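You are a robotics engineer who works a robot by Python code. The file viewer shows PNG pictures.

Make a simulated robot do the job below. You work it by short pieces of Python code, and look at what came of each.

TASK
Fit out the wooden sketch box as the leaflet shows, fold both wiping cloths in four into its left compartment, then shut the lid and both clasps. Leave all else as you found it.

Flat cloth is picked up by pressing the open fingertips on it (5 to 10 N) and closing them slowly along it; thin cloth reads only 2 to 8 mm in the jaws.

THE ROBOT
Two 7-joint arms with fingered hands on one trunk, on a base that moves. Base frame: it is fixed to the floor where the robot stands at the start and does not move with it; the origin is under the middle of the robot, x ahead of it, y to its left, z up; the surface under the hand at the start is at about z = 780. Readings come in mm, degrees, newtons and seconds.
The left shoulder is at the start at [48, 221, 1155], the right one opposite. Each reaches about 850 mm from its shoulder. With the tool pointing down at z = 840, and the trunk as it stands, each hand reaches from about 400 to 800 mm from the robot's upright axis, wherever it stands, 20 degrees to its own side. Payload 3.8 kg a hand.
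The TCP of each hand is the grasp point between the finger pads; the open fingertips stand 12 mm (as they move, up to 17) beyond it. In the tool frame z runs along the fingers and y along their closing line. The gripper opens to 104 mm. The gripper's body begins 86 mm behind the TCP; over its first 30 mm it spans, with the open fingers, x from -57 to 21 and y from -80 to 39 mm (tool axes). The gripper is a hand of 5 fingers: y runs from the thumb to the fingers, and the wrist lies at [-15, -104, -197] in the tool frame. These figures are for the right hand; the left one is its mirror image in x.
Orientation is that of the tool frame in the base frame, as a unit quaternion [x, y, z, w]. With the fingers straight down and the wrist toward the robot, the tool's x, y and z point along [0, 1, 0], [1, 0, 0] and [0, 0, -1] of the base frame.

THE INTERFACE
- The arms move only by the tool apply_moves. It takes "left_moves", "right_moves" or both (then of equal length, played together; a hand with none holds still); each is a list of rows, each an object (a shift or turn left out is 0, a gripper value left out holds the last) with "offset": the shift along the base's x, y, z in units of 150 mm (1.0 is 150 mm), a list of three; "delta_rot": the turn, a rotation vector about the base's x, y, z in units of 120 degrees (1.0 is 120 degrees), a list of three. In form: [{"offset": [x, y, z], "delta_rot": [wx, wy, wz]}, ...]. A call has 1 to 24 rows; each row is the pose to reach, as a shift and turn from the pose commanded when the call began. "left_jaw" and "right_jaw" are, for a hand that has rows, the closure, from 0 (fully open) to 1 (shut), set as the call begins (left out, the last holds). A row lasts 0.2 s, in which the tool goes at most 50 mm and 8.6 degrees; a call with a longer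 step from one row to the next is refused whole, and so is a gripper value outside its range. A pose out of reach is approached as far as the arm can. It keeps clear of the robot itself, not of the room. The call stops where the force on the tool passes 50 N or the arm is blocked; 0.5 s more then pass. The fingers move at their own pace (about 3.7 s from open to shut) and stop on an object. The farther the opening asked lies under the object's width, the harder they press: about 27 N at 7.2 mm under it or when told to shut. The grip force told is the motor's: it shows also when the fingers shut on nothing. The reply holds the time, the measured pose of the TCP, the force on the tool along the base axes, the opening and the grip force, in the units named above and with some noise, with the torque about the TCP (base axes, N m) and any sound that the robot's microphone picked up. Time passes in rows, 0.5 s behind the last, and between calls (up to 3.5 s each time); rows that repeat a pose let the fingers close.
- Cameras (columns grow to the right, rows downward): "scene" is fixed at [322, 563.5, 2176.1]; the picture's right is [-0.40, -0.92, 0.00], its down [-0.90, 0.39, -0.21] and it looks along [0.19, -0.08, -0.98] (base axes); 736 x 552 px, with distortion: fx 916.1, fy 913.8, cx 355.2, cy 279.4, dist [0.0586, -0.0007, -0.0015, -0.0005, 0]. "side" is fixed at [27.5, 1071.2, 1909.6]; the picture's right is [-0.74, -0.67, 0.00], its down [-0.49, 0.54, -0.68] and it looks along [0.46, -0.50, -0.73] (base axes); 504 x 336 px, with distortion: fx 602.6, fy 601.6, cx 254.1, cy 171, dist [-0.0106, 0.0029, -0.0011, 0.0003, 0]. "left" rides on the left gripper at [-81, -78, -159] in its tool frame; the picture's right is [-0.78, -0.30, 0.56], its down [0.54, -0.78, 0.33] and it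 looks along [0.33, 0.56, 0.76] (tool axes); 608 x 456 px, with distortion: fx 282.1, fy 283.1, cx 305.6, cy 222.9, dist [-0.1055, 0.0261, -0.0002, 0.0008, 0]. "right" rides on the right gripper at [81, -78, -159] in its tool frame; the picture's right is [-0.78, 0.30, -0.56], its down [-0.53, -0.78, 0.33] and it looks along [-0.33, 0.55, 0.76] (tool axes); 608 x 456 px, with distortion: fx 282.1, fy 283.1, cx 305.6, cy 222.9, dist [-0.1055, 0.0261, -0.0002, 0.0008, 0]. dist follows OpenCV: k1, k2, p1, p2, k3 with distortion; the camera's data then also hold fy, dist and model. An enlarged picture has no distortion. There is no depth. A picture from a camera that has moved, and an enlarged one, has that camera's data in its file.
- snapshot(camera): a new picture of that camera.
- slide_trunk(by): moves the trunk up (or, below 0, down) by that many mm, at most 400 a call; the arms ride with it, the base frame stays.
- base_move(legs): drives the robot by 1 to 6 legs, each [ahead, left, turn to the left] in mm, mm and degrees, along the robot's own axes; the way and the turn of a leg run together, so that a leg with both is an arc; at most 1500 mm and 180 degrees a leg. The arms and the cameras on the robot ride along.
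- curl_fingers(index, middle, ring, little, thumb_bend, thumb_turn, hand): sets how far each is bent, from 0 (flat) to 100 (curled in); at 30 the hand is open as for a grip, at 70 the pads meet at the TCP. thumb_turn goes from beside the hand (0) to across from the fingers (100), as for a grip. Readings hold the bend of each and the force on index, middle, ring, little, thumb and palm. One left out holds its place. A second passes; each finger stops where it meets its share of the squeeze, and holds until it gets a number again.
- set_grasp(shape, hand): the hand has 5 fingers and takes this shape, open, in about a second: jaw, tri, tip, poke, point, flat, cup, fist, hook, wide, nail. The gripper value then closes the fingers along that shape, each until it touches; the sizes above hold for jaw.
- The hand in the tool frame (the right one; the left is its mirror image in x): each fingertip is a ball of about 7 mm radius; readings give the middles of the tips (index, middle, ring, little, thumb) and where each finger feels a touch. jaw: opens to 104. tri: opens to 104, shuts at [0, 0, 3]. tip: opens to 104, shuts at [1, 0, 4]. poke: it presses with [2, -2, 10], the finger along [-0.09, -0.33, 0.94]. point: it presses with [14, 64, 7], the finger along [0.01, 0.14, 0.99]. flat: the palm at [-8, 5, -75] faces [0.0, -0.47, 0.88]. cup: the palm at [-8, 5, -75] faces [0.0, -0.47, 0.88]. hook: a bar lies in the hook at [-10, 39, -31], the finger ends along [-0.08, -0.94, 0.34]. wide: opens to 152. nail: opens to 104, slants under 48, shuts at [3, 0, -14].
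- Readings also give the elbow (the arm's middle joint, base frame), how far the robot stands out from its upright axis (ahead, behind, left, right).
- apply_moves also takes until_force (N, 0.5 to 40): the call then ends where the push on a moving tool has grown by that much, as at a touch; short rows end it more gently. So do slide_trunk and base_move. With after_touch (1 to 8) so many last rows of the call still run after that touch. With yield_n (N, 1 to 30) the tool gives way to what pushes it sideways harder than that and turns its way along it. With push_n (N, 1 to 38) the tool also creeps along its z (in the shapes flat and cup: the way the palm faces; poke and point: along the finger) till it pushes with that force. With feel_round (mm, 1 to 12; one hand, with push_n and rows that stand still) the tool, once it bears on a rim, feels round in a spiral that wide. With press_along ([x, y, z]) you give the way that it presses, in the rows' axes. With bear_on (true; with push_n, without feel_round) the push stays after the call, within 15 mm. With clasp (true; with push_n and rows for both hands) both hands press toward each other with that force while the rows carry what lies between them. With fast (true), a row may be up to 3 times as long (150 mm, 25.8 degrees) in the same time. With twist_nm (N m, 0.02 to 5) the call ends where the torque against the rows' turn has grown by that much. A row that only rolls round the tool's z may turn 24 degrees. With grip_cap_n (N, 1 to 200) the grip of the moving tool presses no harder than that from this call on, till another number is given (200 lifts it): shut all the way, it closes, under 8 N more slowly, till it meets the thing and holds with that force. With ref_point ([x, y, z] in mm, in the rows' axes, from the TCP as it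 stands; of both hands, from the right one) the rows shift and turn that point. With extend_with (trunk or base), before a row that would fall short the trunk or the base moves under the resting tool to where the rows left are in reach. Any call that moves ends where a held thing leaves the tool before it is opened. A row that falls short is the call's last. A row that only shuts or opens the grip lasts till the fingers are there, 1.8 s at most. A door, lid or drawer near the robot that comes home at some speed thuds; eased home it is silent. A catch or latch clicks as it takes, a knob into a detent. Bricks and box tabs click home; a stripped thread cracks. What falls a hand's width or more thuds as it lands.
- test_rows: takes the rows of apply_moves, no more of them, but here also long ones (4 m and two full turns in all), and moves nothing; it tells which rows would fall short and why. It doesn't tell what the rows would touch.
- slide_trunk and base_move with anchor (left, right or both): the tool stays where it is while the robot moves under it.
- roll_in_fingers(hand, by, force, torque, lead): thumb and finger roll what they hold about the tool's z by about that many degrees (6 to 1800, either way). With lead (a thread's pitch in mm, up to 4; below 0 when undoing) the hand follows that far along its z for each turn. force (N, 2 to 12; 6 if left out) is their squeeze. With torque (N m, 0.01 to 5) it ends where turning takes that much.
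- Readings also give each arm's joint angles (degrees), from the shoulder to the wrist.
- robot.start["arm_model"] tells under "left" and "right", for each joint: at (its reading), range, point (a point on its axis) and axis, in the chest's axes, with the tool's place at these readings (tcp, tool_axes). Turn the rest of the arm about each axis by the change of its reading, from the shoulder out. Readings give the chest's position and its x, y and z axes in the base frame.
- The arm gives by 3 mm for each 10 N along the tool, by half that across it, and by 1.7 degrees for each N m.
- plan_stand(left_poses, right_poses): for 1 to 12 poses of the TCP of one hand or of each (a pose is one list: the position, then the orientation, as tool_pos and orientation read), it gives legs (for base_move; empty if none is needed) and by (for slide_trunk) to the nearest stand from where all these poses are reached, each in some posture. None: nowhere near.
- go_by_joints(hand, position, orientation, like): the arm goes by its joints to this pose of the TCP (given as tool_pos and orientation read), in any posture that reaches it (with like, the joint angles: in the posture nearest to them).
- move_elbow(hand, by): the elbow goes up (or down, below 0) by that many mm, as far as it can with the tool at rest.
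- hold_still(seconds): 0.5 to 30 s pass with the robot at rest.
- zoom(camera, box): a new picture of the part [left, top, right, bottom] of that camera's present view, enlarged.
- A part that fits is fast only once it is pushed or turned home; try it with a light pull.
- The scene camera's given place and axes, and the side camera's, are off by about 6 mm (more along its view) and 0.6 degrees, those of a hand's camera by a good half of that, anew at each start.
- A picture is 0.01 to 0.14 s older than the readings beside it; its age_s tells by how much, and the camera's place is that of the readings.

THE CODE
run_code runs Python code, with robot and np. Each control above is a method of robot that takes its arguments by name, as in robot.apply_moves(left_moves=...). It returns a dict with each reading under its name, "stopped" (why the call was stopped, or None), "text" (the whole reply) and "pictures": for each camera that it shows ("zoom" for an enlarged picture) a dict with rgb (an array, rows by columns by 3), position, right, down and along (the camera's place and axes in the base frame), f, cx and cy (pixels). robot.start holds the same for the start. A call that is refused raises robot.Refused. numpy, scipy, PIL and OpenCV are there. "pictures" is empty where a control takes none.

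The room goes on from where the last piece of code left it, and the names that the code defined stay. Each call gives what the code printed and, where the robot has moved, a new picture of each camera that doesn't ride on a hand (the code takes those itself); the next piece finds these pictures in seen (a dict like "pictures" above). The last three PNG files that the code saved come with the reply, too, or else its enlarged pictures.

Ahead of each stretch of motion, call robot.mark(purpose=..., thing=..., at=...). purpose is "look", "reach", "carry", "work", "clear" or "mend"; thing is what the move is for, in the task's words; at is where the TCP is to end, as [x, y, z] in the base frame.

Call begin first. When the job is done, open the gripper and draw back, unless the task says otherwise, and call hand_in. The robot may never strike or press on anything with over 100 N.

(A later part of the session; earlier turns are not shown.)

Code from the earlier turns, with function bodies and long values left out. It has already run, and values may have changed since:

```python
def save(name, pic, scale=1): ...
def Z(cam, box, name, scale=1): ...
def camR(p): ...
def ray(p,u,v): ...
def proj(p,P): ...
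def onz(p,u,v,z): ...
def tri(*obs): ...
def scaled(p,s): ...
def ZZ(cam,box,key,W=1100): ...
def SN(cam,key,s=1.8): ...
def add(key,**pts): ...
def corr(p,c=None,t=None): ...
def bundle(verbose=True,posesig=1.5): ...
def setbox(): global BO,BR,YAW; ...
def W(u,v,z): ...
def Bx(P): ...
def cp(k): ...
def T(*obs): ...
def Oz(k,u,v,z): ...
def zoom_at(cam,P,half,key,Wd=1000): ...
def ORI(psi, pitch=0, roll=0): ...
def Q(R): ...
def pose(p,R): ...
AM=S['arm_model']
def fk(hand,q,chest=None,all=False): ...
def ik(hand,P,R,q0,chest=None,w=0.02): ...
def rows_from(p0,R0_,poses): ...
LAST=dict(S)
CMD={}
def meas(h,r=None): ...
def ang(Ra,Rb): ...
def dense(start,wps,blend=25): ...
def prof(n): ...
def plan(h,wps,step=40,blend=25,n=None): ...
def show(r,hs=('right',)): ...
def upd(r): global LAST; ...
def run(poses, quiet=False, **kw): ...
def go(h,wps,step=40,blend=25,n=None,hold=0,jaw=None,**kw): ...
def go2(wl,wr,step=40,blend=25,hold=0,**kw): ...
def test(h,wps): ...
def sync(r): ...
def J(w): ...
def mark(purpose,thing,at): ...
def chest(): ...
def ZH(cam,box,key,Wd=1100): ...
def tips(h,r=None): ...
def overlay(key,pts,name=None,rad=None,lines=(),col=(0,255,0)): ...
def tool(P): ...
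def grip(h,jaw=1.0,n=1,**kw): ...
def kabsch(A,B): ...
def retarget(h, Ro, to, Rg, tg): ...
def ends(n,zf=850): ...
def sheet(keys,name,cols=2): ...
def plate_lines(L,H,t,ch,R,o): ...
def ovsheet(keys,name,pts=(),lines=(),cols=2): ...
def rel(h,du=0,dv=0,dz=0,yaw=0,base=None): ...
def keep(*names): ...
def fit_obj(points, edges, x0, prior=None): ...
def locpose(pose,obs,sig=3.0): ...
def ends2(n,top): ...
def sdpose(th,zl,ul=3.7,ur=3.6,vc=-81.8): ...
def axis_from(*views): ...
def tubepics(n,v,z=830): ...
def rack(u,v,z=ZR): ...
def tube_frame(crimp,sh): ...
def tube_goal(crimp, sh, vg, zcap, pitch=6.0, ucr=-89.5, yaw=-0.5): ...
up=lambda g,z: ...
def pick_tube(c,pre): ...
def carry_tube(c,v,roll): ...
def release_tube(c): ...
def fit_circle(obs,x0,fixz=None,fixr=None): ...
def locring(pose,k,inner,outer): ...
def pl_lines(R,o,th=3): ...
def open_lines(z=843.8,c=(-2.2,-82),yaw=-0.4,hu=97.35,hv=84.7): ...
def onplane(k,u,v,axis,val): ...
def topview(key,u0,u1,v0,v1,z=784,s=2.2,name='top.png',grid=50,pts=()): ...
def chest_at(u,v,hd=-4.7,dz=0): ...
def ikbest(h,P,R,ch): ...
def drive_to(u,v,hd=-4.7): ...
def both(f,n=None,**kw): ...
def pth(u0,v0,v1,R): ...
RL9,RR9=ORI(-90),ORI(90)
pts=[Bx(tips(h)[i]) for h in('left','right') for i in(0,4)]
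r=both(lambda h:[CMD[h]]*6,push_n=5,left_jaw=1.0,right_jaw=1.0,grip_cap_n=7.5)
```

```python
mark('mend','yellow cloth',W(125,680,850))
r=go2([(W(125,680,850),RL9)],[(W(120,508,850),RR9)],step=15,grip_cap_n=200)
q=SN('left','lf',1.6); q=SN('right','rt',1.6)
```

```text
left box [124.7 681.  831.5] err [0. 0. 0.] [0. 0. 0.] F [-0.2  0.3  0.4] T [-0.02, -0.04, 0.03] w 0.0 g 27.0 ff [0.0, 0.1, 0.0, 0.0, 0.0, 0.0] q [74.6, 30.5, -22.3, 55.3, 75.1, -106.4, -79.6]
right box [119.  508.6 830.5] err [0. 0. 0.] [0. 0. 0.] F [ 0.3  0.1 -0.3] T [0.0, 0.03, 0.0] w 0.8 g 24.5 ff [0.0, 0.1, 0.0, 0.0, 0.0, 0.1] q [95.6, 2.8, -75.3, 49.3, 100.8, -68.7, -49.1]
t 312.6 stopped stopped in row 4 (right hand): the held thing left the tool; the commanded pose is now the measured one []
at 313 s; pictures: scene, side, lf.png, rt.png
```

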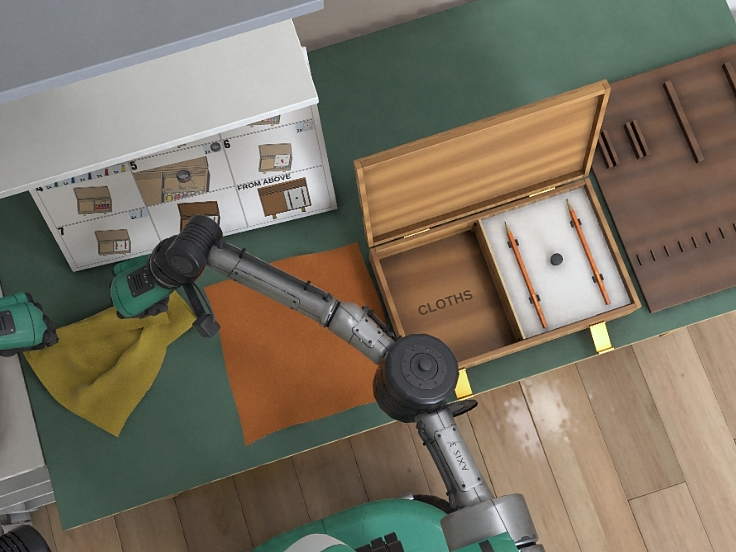

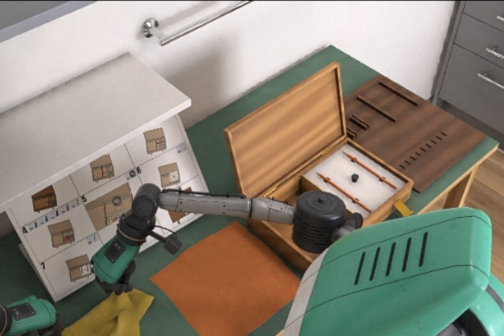

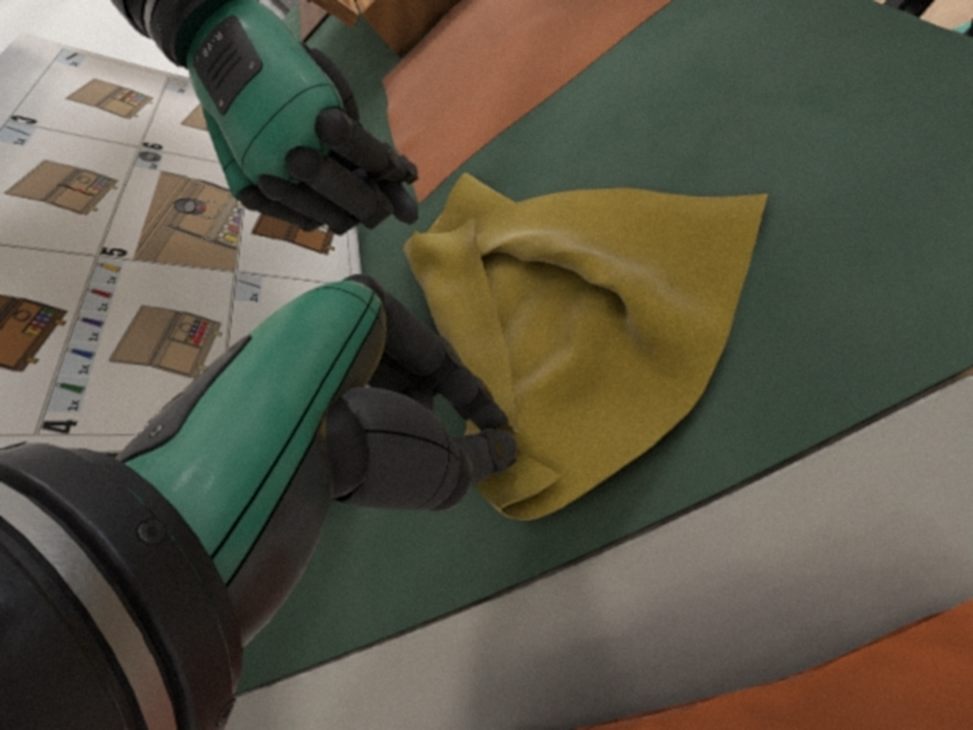

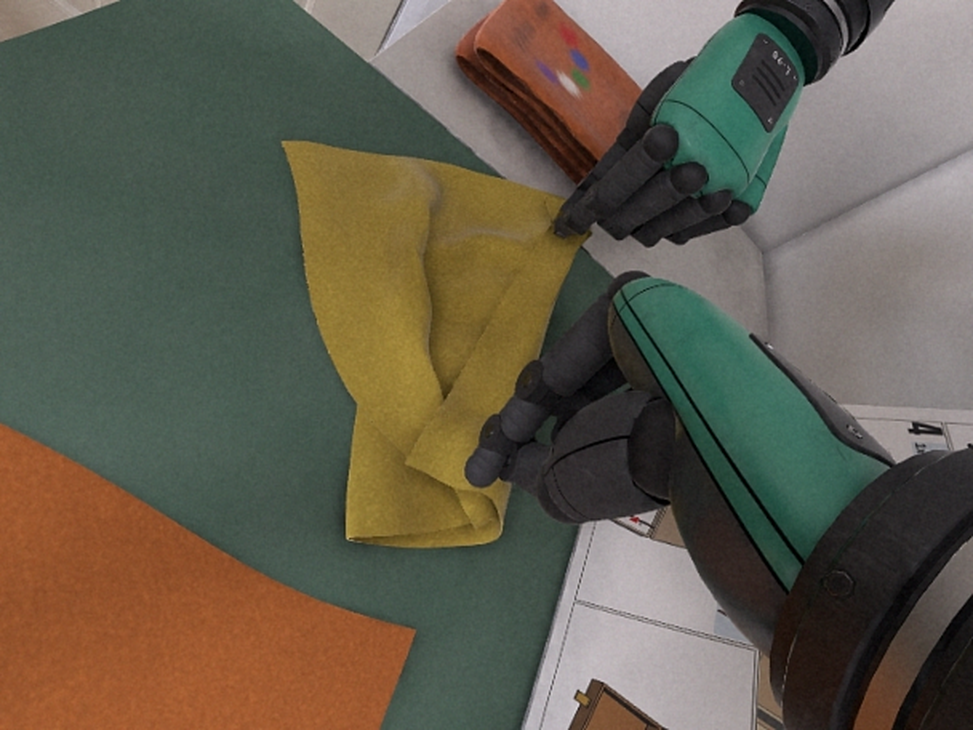

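```python
print(LAST['right_fingertips'],LAST['left_fingertips'],LAST['right_bend'],LAST['left_bend'])
ZH('left',[240,220,400,340],'lf_z',1000)
ZH('right',[270,90,430,210],'rt_z',1000)
ZH('right',[200,240,360,360],'rt_z2',1000)
```

```text
[[6.0, -21.4, -7.4], [-9.5, -2.5, -59.3], [-25.2, -3.9, -66.0], [-36.8, -5.6, -71.2], [-4.0, 9.0, -7.3]] [[-1.3, 10.2, 4.2], [9.0, -1.8, -58.7], [24.0, -4.0, -65.3], [37.5, -4.8, -70.0], [-0.4, -4.2, 2.7]] [79.0, 100.0, 100.0, 100.0, 81.0, 100.0] [67.0, 100.0, 100.0, 100.0, 70.0, 100.0]
at 313 s; pictures: lf_z.png, rt_z.png, rt_z2.png
```

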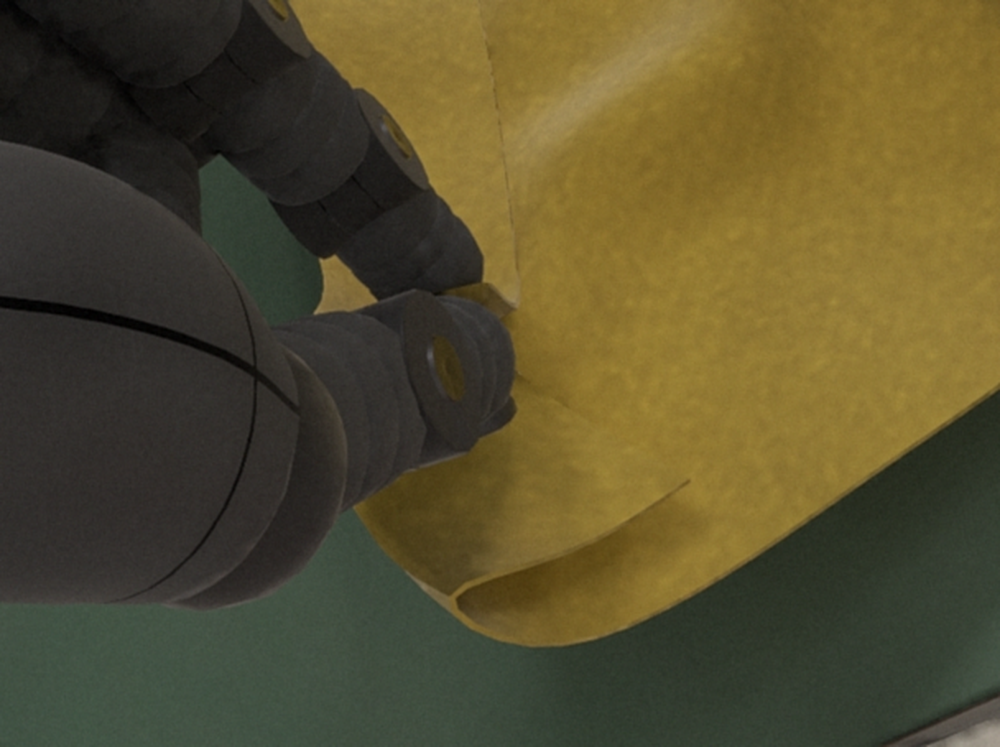

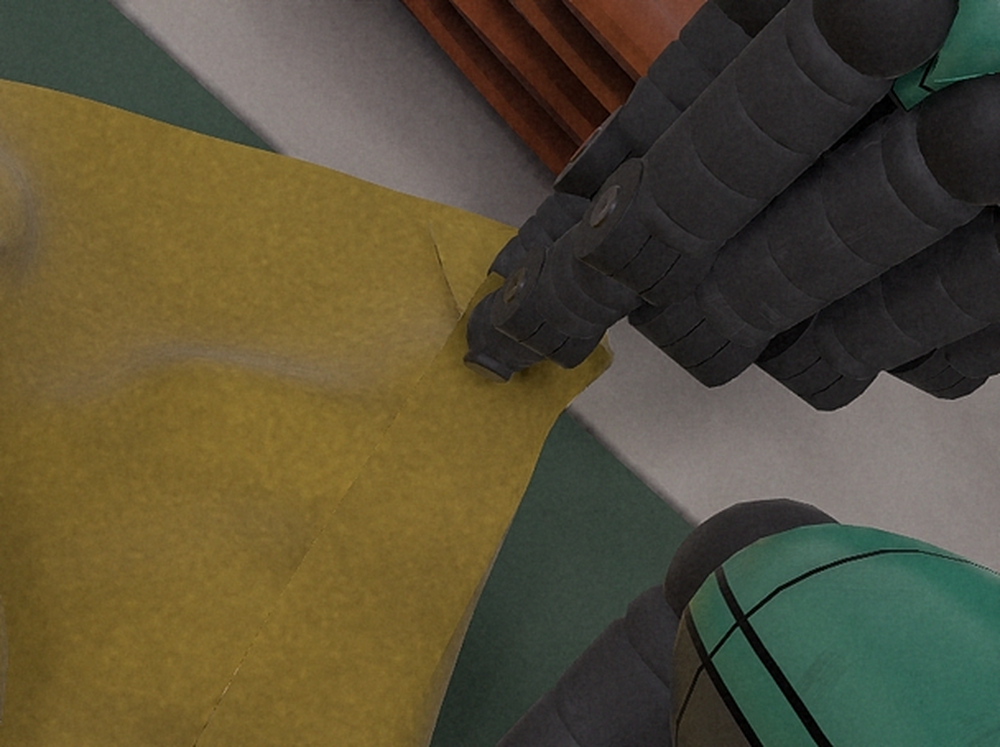

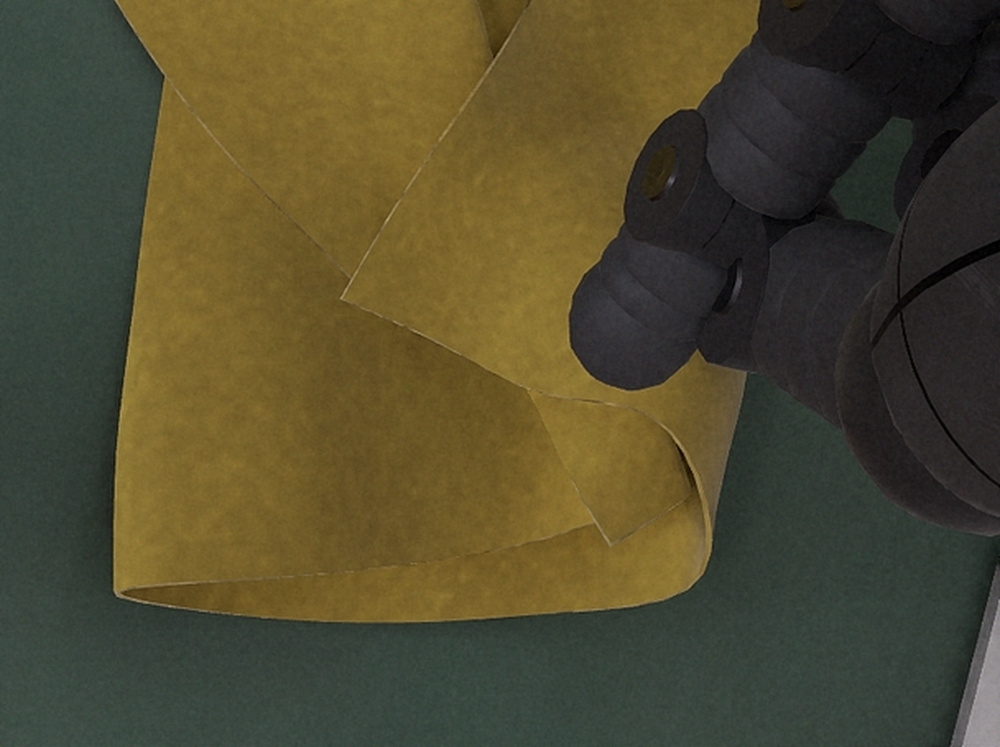

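```python
print('A',T(('lf_z',690,482),('rt_z',430,230)))
print('apex',T(('lf_z',517,305),('rt_z',463,315)))
print('B',T(('rt_z2',341,298),('lf',474,221)))
print('D',T(('rt',282,141),('lf',767,194)))
zoom_at('scene',W(100,660,800),45,'sc_z',1000)
try:
    zoom_at('side',W(100,660,800),45,'sd_z',1000)
except Exception as e: print(e)
ZH('left',[230,120,490,340],'lf_z3',1100)
```

```text
A (array([111.2, 701.7, 807.6]), [1.1, 1.1])
apex (array([119.6, 676. , 816.4]), [0.9, 0.9])
B (array([106.8, 498.5, 780.5]), [0.3, 0.3])
D (array([-36.5, 619.8, 781.7]), [0.3, 0.3])
at 313 s; pictures: sc_z.png, sd_z.png, lf_z3.png
```

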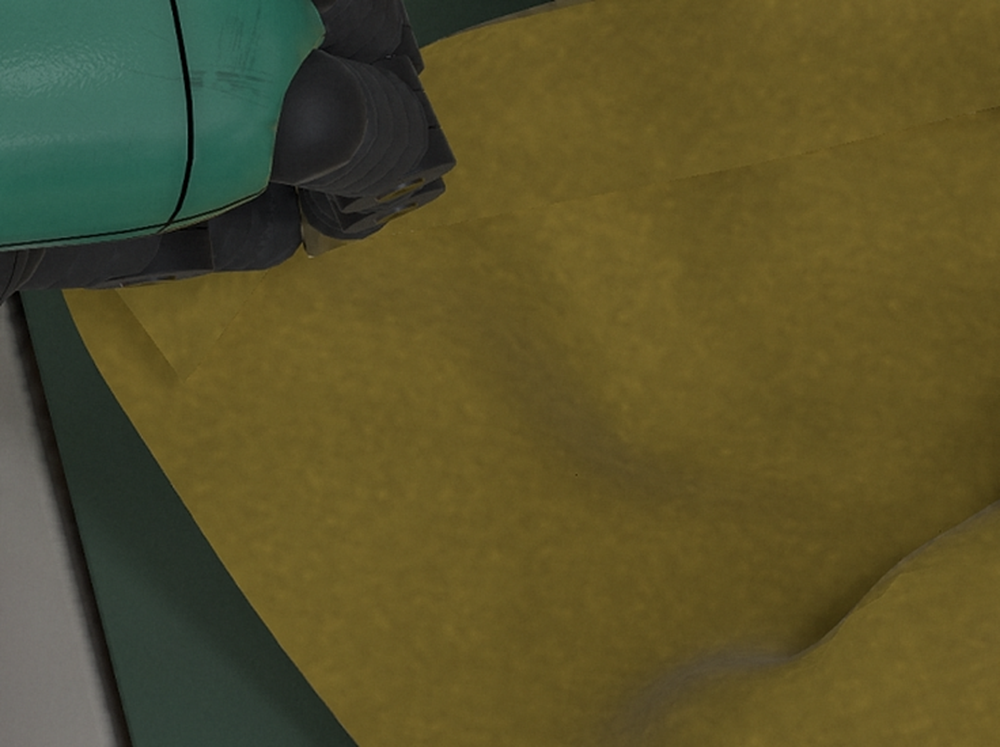

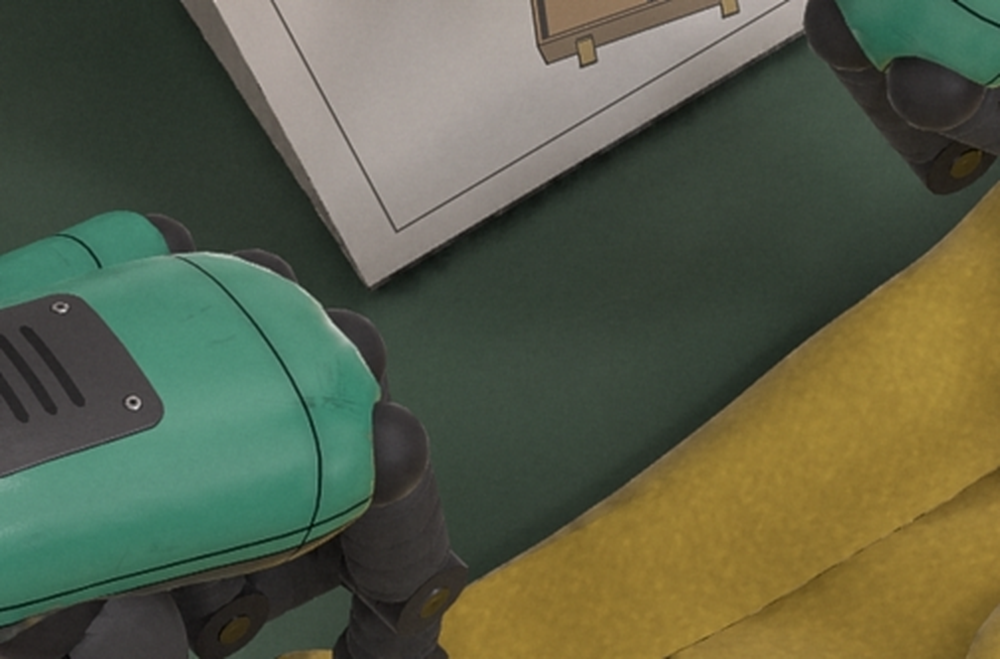

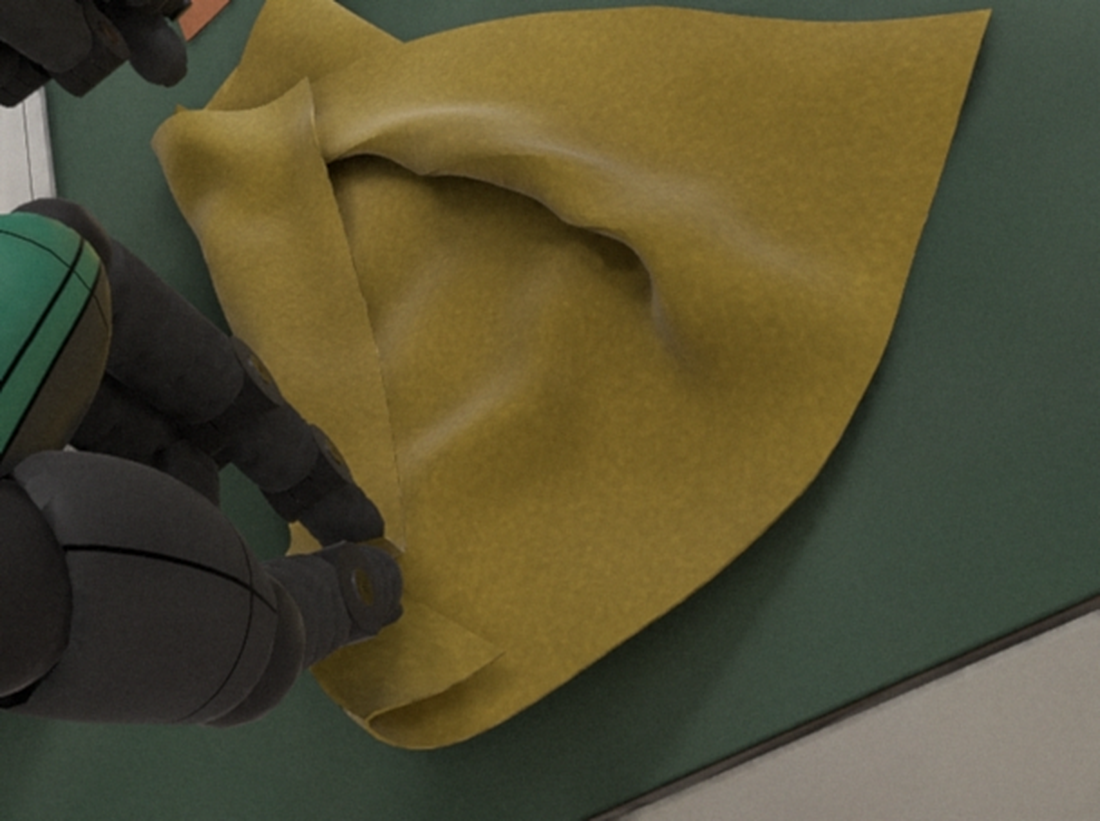

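```python
mark('mend','yellow cloth',W(117,527,800))
r=robot.set_grasp(shape='tri',hand='right'); upd(r)
r=go('right',[(W(118,527,815),RR9)],step=8,jaw=J(36),hold=3)
print(LAST['right_fingertips'])
q=SN('right','rt',1.6); q=SN('left','lf',1.6)
pts=[Bx(tips('right')[i]) for i in(0,1,4)]; print(pts)
a=topview('rt',40,180,440,620,z=783,s=5.0,name='t1.png',pts=pts,grid=20)
```

```text
right box [118.4 527.3 815.2] err [0.4 0.2 0.2] [ 0.1  0.1 -0.2] F [0.2 0.  0. ] T [0.0, 0.02, 0.01] w 37.1 g 0.0 ff [0.0, 0.0, 0.1, 0.1, 0.1, 0.0] q [94.6, -1.1, -75.5, 44.9, 99.9, -67.2, -49.9]
t 316.0 stopped None []
[[7.5, 23.8, 3.9], [-9.0, 24.7, 2.8], [-24.4, -7.4, -54.9], [-36.3, -8.0, -62.2], [0.2, -25.7, 1.9]]
[array([110.9, 551.1, 811.4]), array([127.5, 551.9, 812.4]), array([118.1, 501.6, 813.3])]
at 316 s; pictures: scene, side, rt.png, lf.png, t1.png
```

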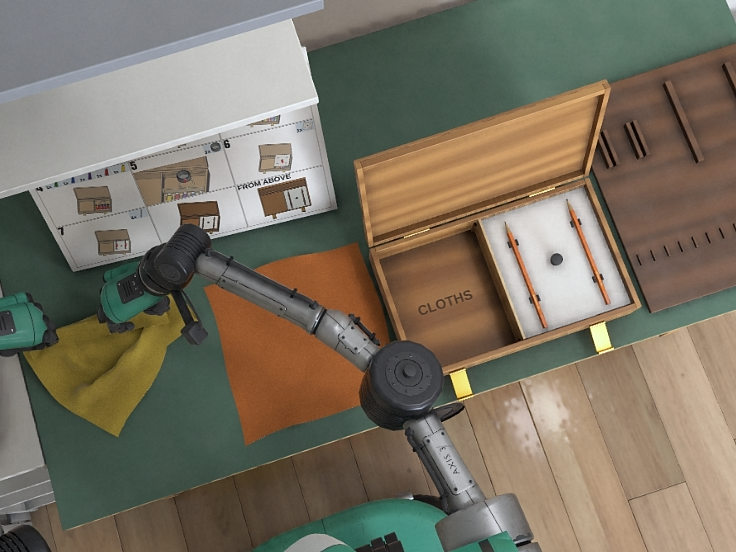

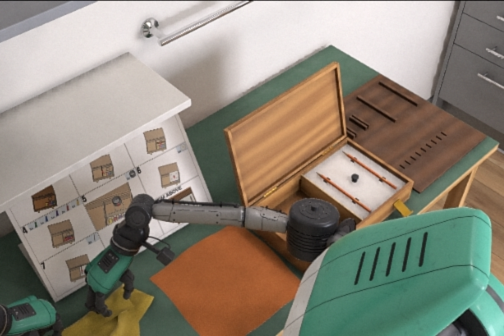

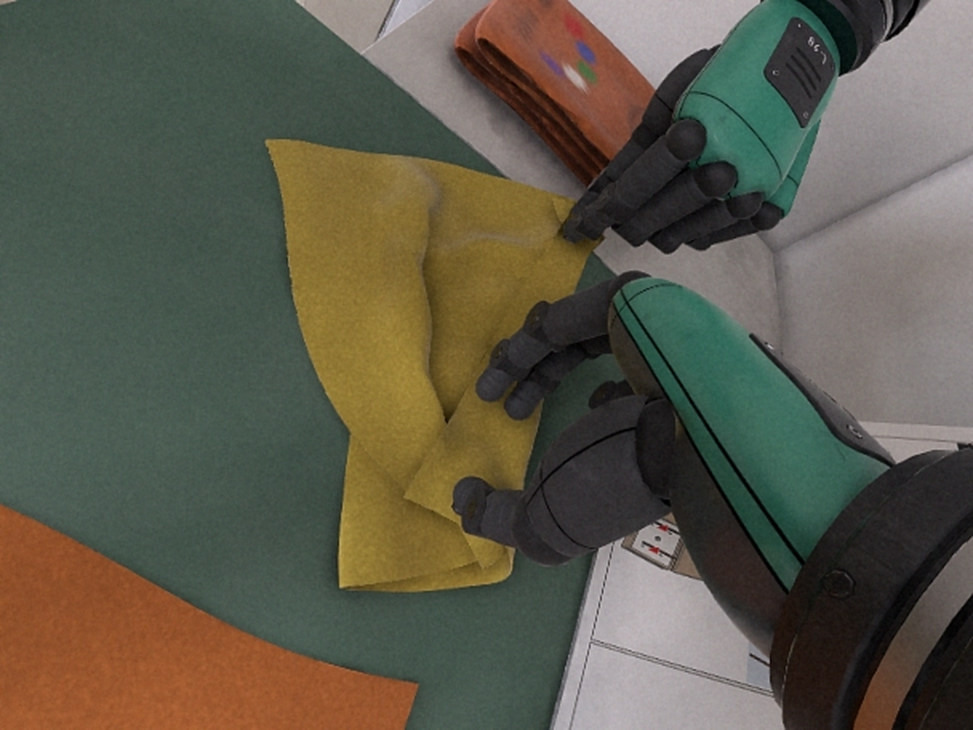

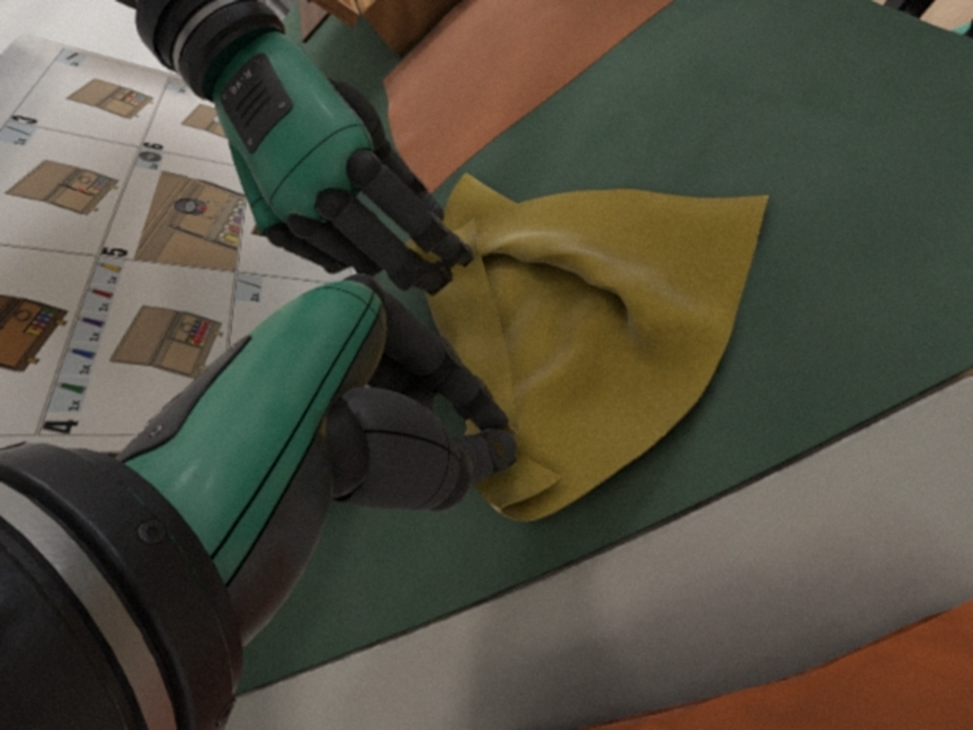

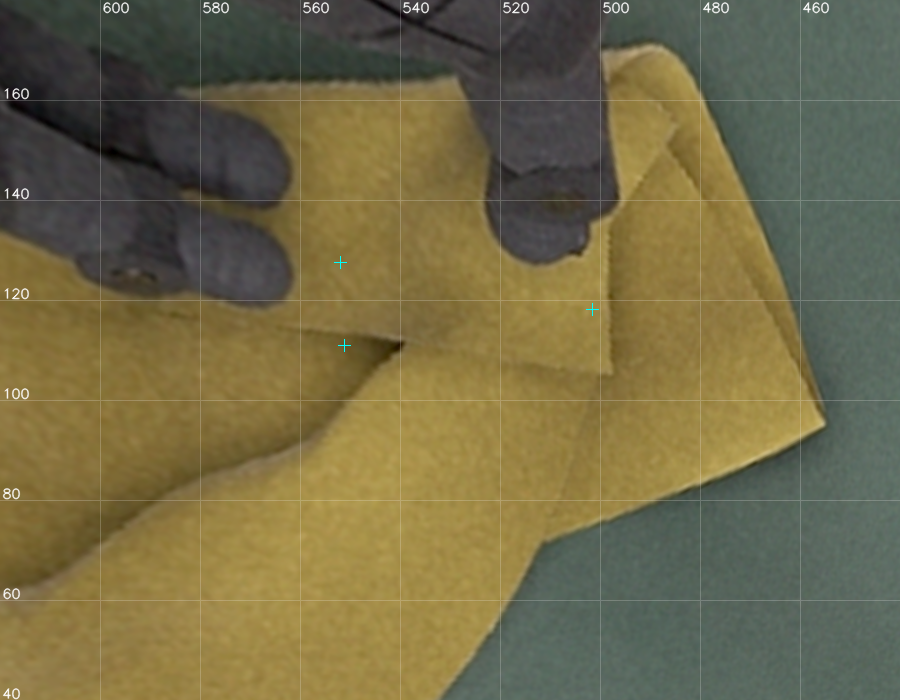

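```python
r=go('right',[(W(122.5,529,799),RR9)],step=8)
r=run({'right':[CMD['right']]*5},push_n=5)
r=run({'right':[CMD['right']]*6},push_n=5,right_jaw=1.0,grip_cap_n=7.5); print(r['right_fingertips'])
mark('mend','yellow cloth',W(124,522,845))
r=go('right',[(W(124,524,840),RR9)],step=12,grip_cap_n=20); print(r['right_fingertips'])
q=SN('right','rt',1.6); q=SN('left','lf',1.6)
```

```text
right box [122.2 529.4 798.6] err [-0.3  0.4 -0.4] [ 0.1  0.1 -0.2] F [0.1 0.  0.1] T [0.0, 0.01, 0.0] w 37.4 g 0.0 ff [0.0, 0.1, 0.1, 0.1, 0.0, 0.0] q [95.9, -2.5, -81.7, 41.1, 106.4, -64.2, -53.0]
t 317.3 stopped None []
right box [122.2 528.8 792.8] err [0. 0. 0.] [0. 0. 0.] F [-0.2 -1.9  6.1] T [-0.2, 0.04, 0.0] w 35.9 g 6.2 ff [0.1, 0.0, 0.1, 0.0, 0.0, 0.0] q [95.2, -3.0, -81.7, 40.2, 106.1, -64.0, -53.7]
t 318.8 stopped None []
right box [121.9 531.  791.2] err [0. 0. 0.] [0. 0. 0.] F [0.6 2.6 5.6] T [0.09, 0.07, 0.0] w 18.7 g 7.5 ff [0.0, 0.0, 0.0, 0.0, 0.0, 0.0] q [94.9, -2.9, -81.4, 40.4, 106.1, -63.6, -53.8]
t 320.6 stopped None []
[[8.1, 15.5, 3.0], [-8.8, 13.2, 3.3], [-25.3, -4.5, -66.8], [-37.6, -4.7, -71.6], [1.7, -9.4, 0.8]]
right box [124.1 523.5 837.7] err [ 0.  -0.5 -2.3] [-0.4 -0.3  0.2] F [ 0.6  3.1 -0.5] T [0.04, 0.02, -0.01] w 5.1 g 20.5 ff [0.0, 0.0, 0.1, 0.0, 0.1, 0.0] q [98.9, -1.3, -79.4, 43.1, 105.6, -67.8, -51.0]
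t 322.3 stopped None []
[[8.9, 10.2, 3.4], [-9.9, 6.2, 1.8], [-24.9, -3.6, -65.1], [-37.6, -4.7, -71.6], [1.1, -2.1, -0.6]]
at 322 s; pictures: scene, side, rt.png, lf.png
```

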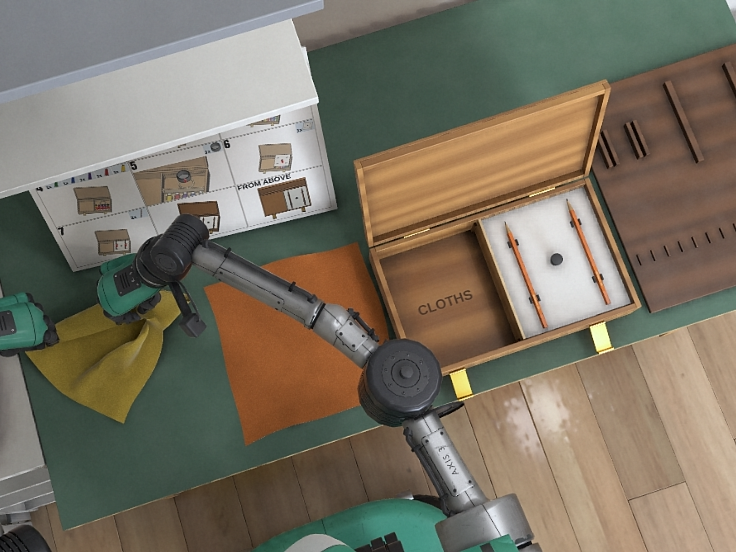

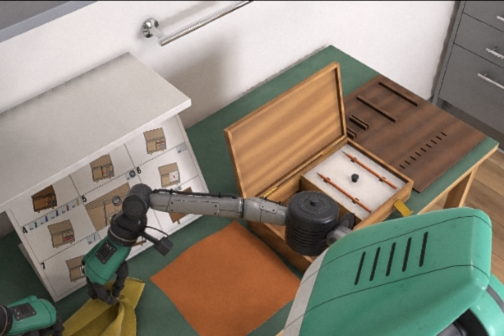

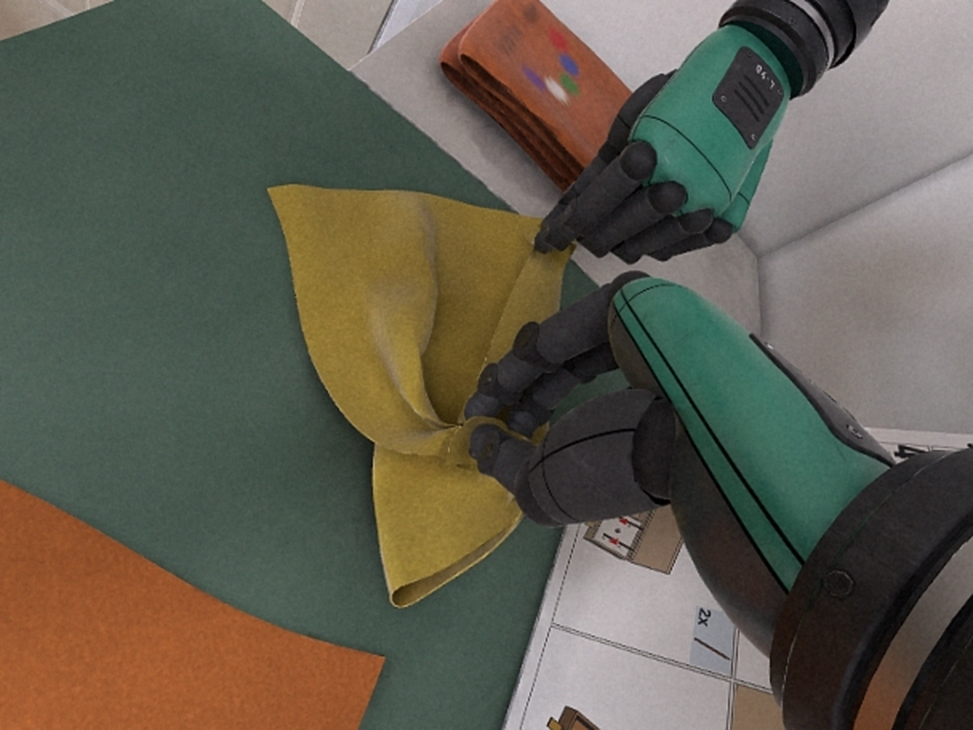

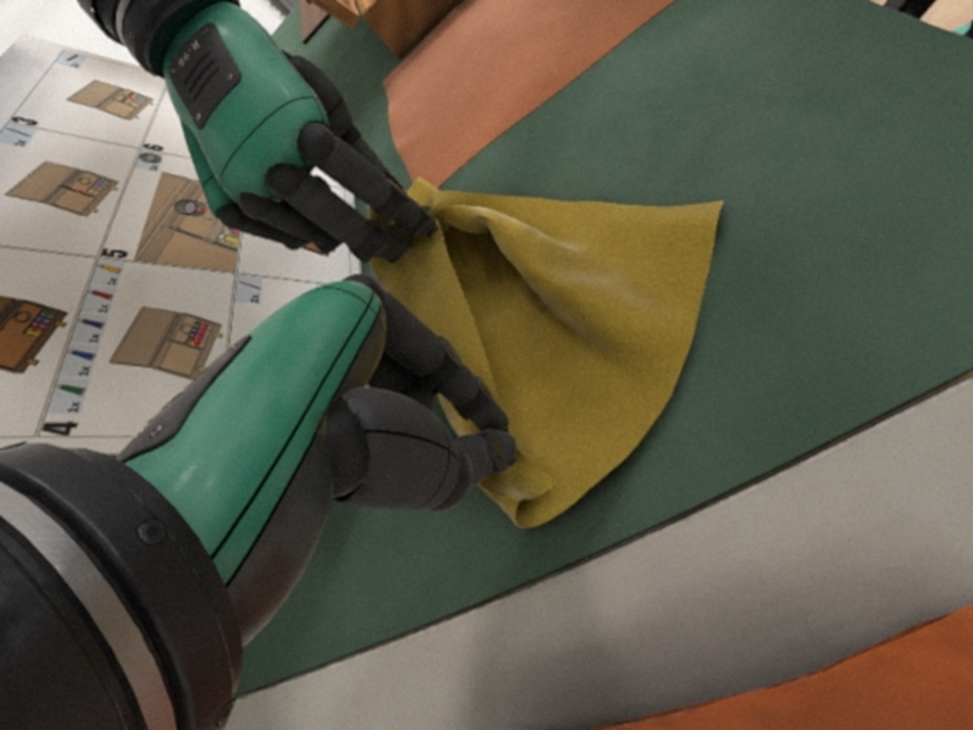

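```python
print('D',T(('rt',267,188),('lf',722,202)))
a=topview('rt',-60,180,440,740,z=781,s=3.0,name='t1.png',grid=20)
b=topview('lf',-60,180,440,740,z=781,s=3.0,name='t2.png',grid=20)
ch=chest()
for h,P,R in[('right',W(5,635,793),ORI(45)),('right',W(5,635,793),ORI(130)),('right',W(-85,470,1040),ORI(10)),('left',W(85,470,1020),RL9),('left',W(85,470,1020),ORI(-70)),('right',W(-85,700,795),ORI(10)),('right',W(-85,700,795),ORI(25)),('left',W(85,690,795),RL9)]:
    q,e=ikbest(h,P,R,ch); print(h,np.round(Bx(P)),np.round(q),round(e,1))
print(AM['right']['range'],AM['left']['range'])
```

```text
D (array([-20.1, 607. , 780.7]), [0.6, 0.6])
right [  5. 635. 793.] [ 88.  -5. -83.  79.  48. -66.  41.] 0.0
right [  5. 635. 793.] [ 98. -23. -90.  28. 121. -78. -84.] 9.4
right [ -85.  470. 1040.] [ 125.   16.  -73.  113.   79. -102.   85.] 0.0
left [  85.  470. 1020.] [  89.   12.  -25.   71.   77. -112.  -42.] 0.0
left [  85.  470. 1020.] [  85.   14.  -24.   83.   68. -108.  -24.] 0.0
right [-85. 700. 795.] [ 90. -23. -90.  76.  38. -88.  88.] 14.3
right [-85. 700. 795.] [ 90. -22. -89.  75.  39. -82.  74.] 0.0
left [ 85. 690. 795.] [  62.   36.  -18.   69.   78. -105.  -77.] 0.0
[[-66.0, 170.0], [-23.0, 147.0], [-147.0, 147.0], [2.0, 144.0], [-164.0, 164.0], [-115.0, 115.0], [-172.0, 172.0]] [[-66.0, 170.0], [-23.0, 147.0], [-147.0, 147.0], [2.0, 144.0], [-164.0, 164.0], [-115.0, 115.0], [-172.0, 172.0]]
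at 322 s; pictures: t1.png, t2.png
```

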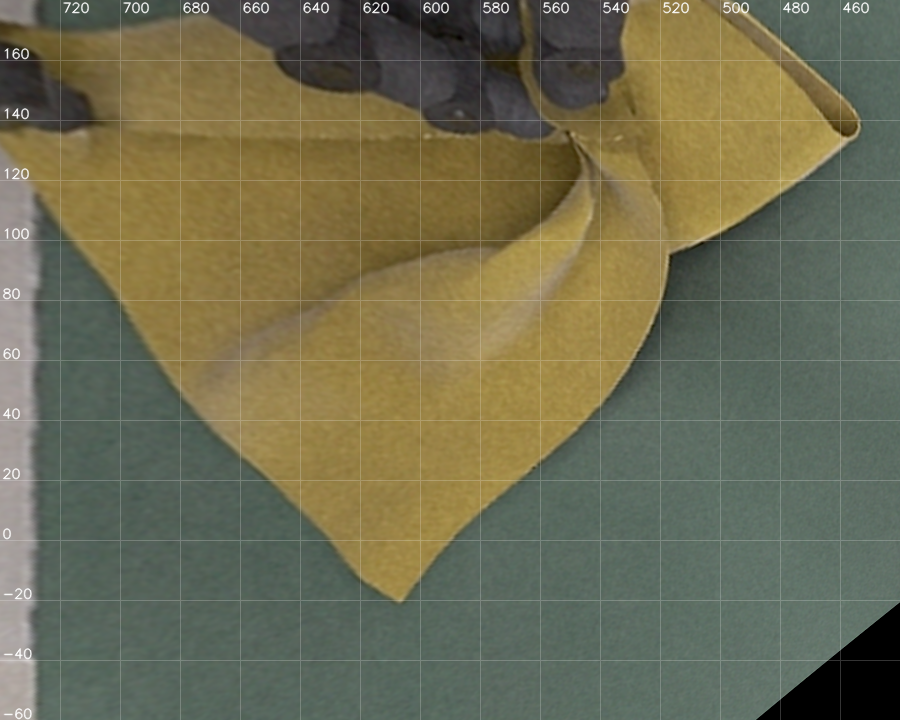

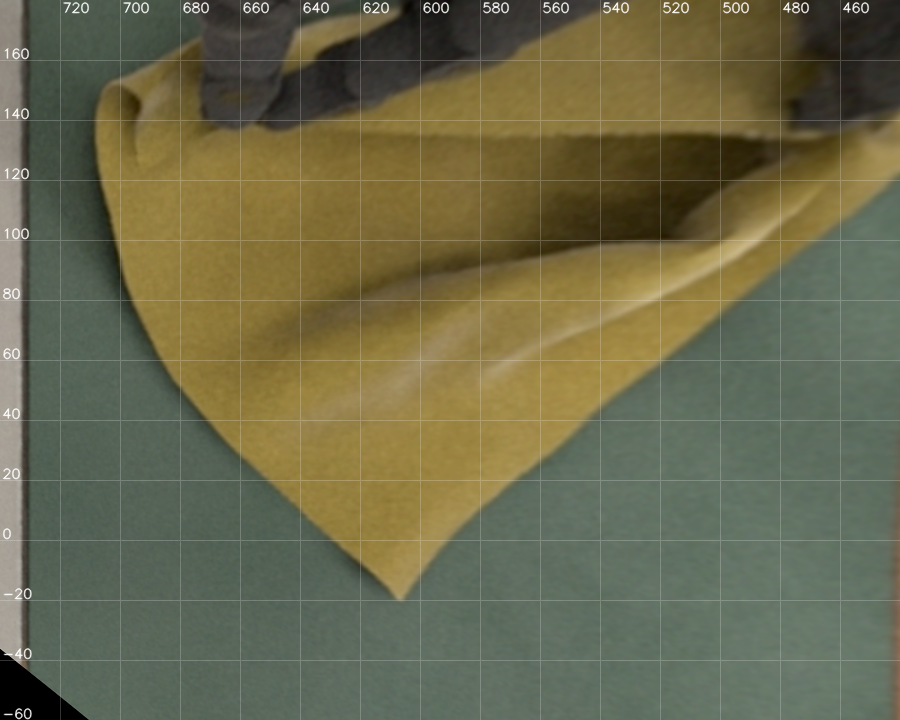

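```python
mark('mend','yellow cloth',W(12,620,800))
r=go('right',[(W(122,531,822),RR9)],n=5,hold=2,jaw=J(36))
r=go('right',[(W(115,533,850),RR9),(W(50,585,845),ORI(65)),(W(12,620,820),ORI(52))],step=30)
q=SN('right','rt',1.6); q=SN('left','lf',1.6)
pts=[Bx(tips('right')[i]) for i in(0,1,4)]; print(pts)
a=topview('rt',-60,120,540,720,z=781,s=5.0,name='t1.png',pts=pts,grid=20)
```

```text
right box [122.3 528.9 819.6] err [ 0.2 -2.1 -2.4] [-0.5 -0.2  0.2] F [ 0.2  0.1 -0.1] T [-0.01, 0.04, 0.02] w 37.8 g 0.1 ff [0.1, 0.1, 0.0, 0.0, 0.0, 0.0] q [99.4, -2.1, -84.7, 42.0, 110.2, -64.8, -52.2]
t 323.8 stopped None []
right box [ 12.8 617.8 817.5] err [ 0.6 -2.2 -2.5] [-0.6  0.3  0.2] F [ 0.3  0.  -0.3] T [0.02, 0.03, 0.02] w 37.8 g 0.1 ff [0.1, 0.0, 0.1, 0.1, 0.0, 0.0] q [112.0, -1.9, -103.4, 80.3, 76.4, -47.5, 39.7]
t 326.1 stopped None []
[array([ 20.9, 642.2, 813. ]), array([ 35.8, 633.2, 813.6]), array([ -3.3, 597.4, 815.2])]
at 326 s; pictures: scene, side, rt.png, lf.png, t1.png
```

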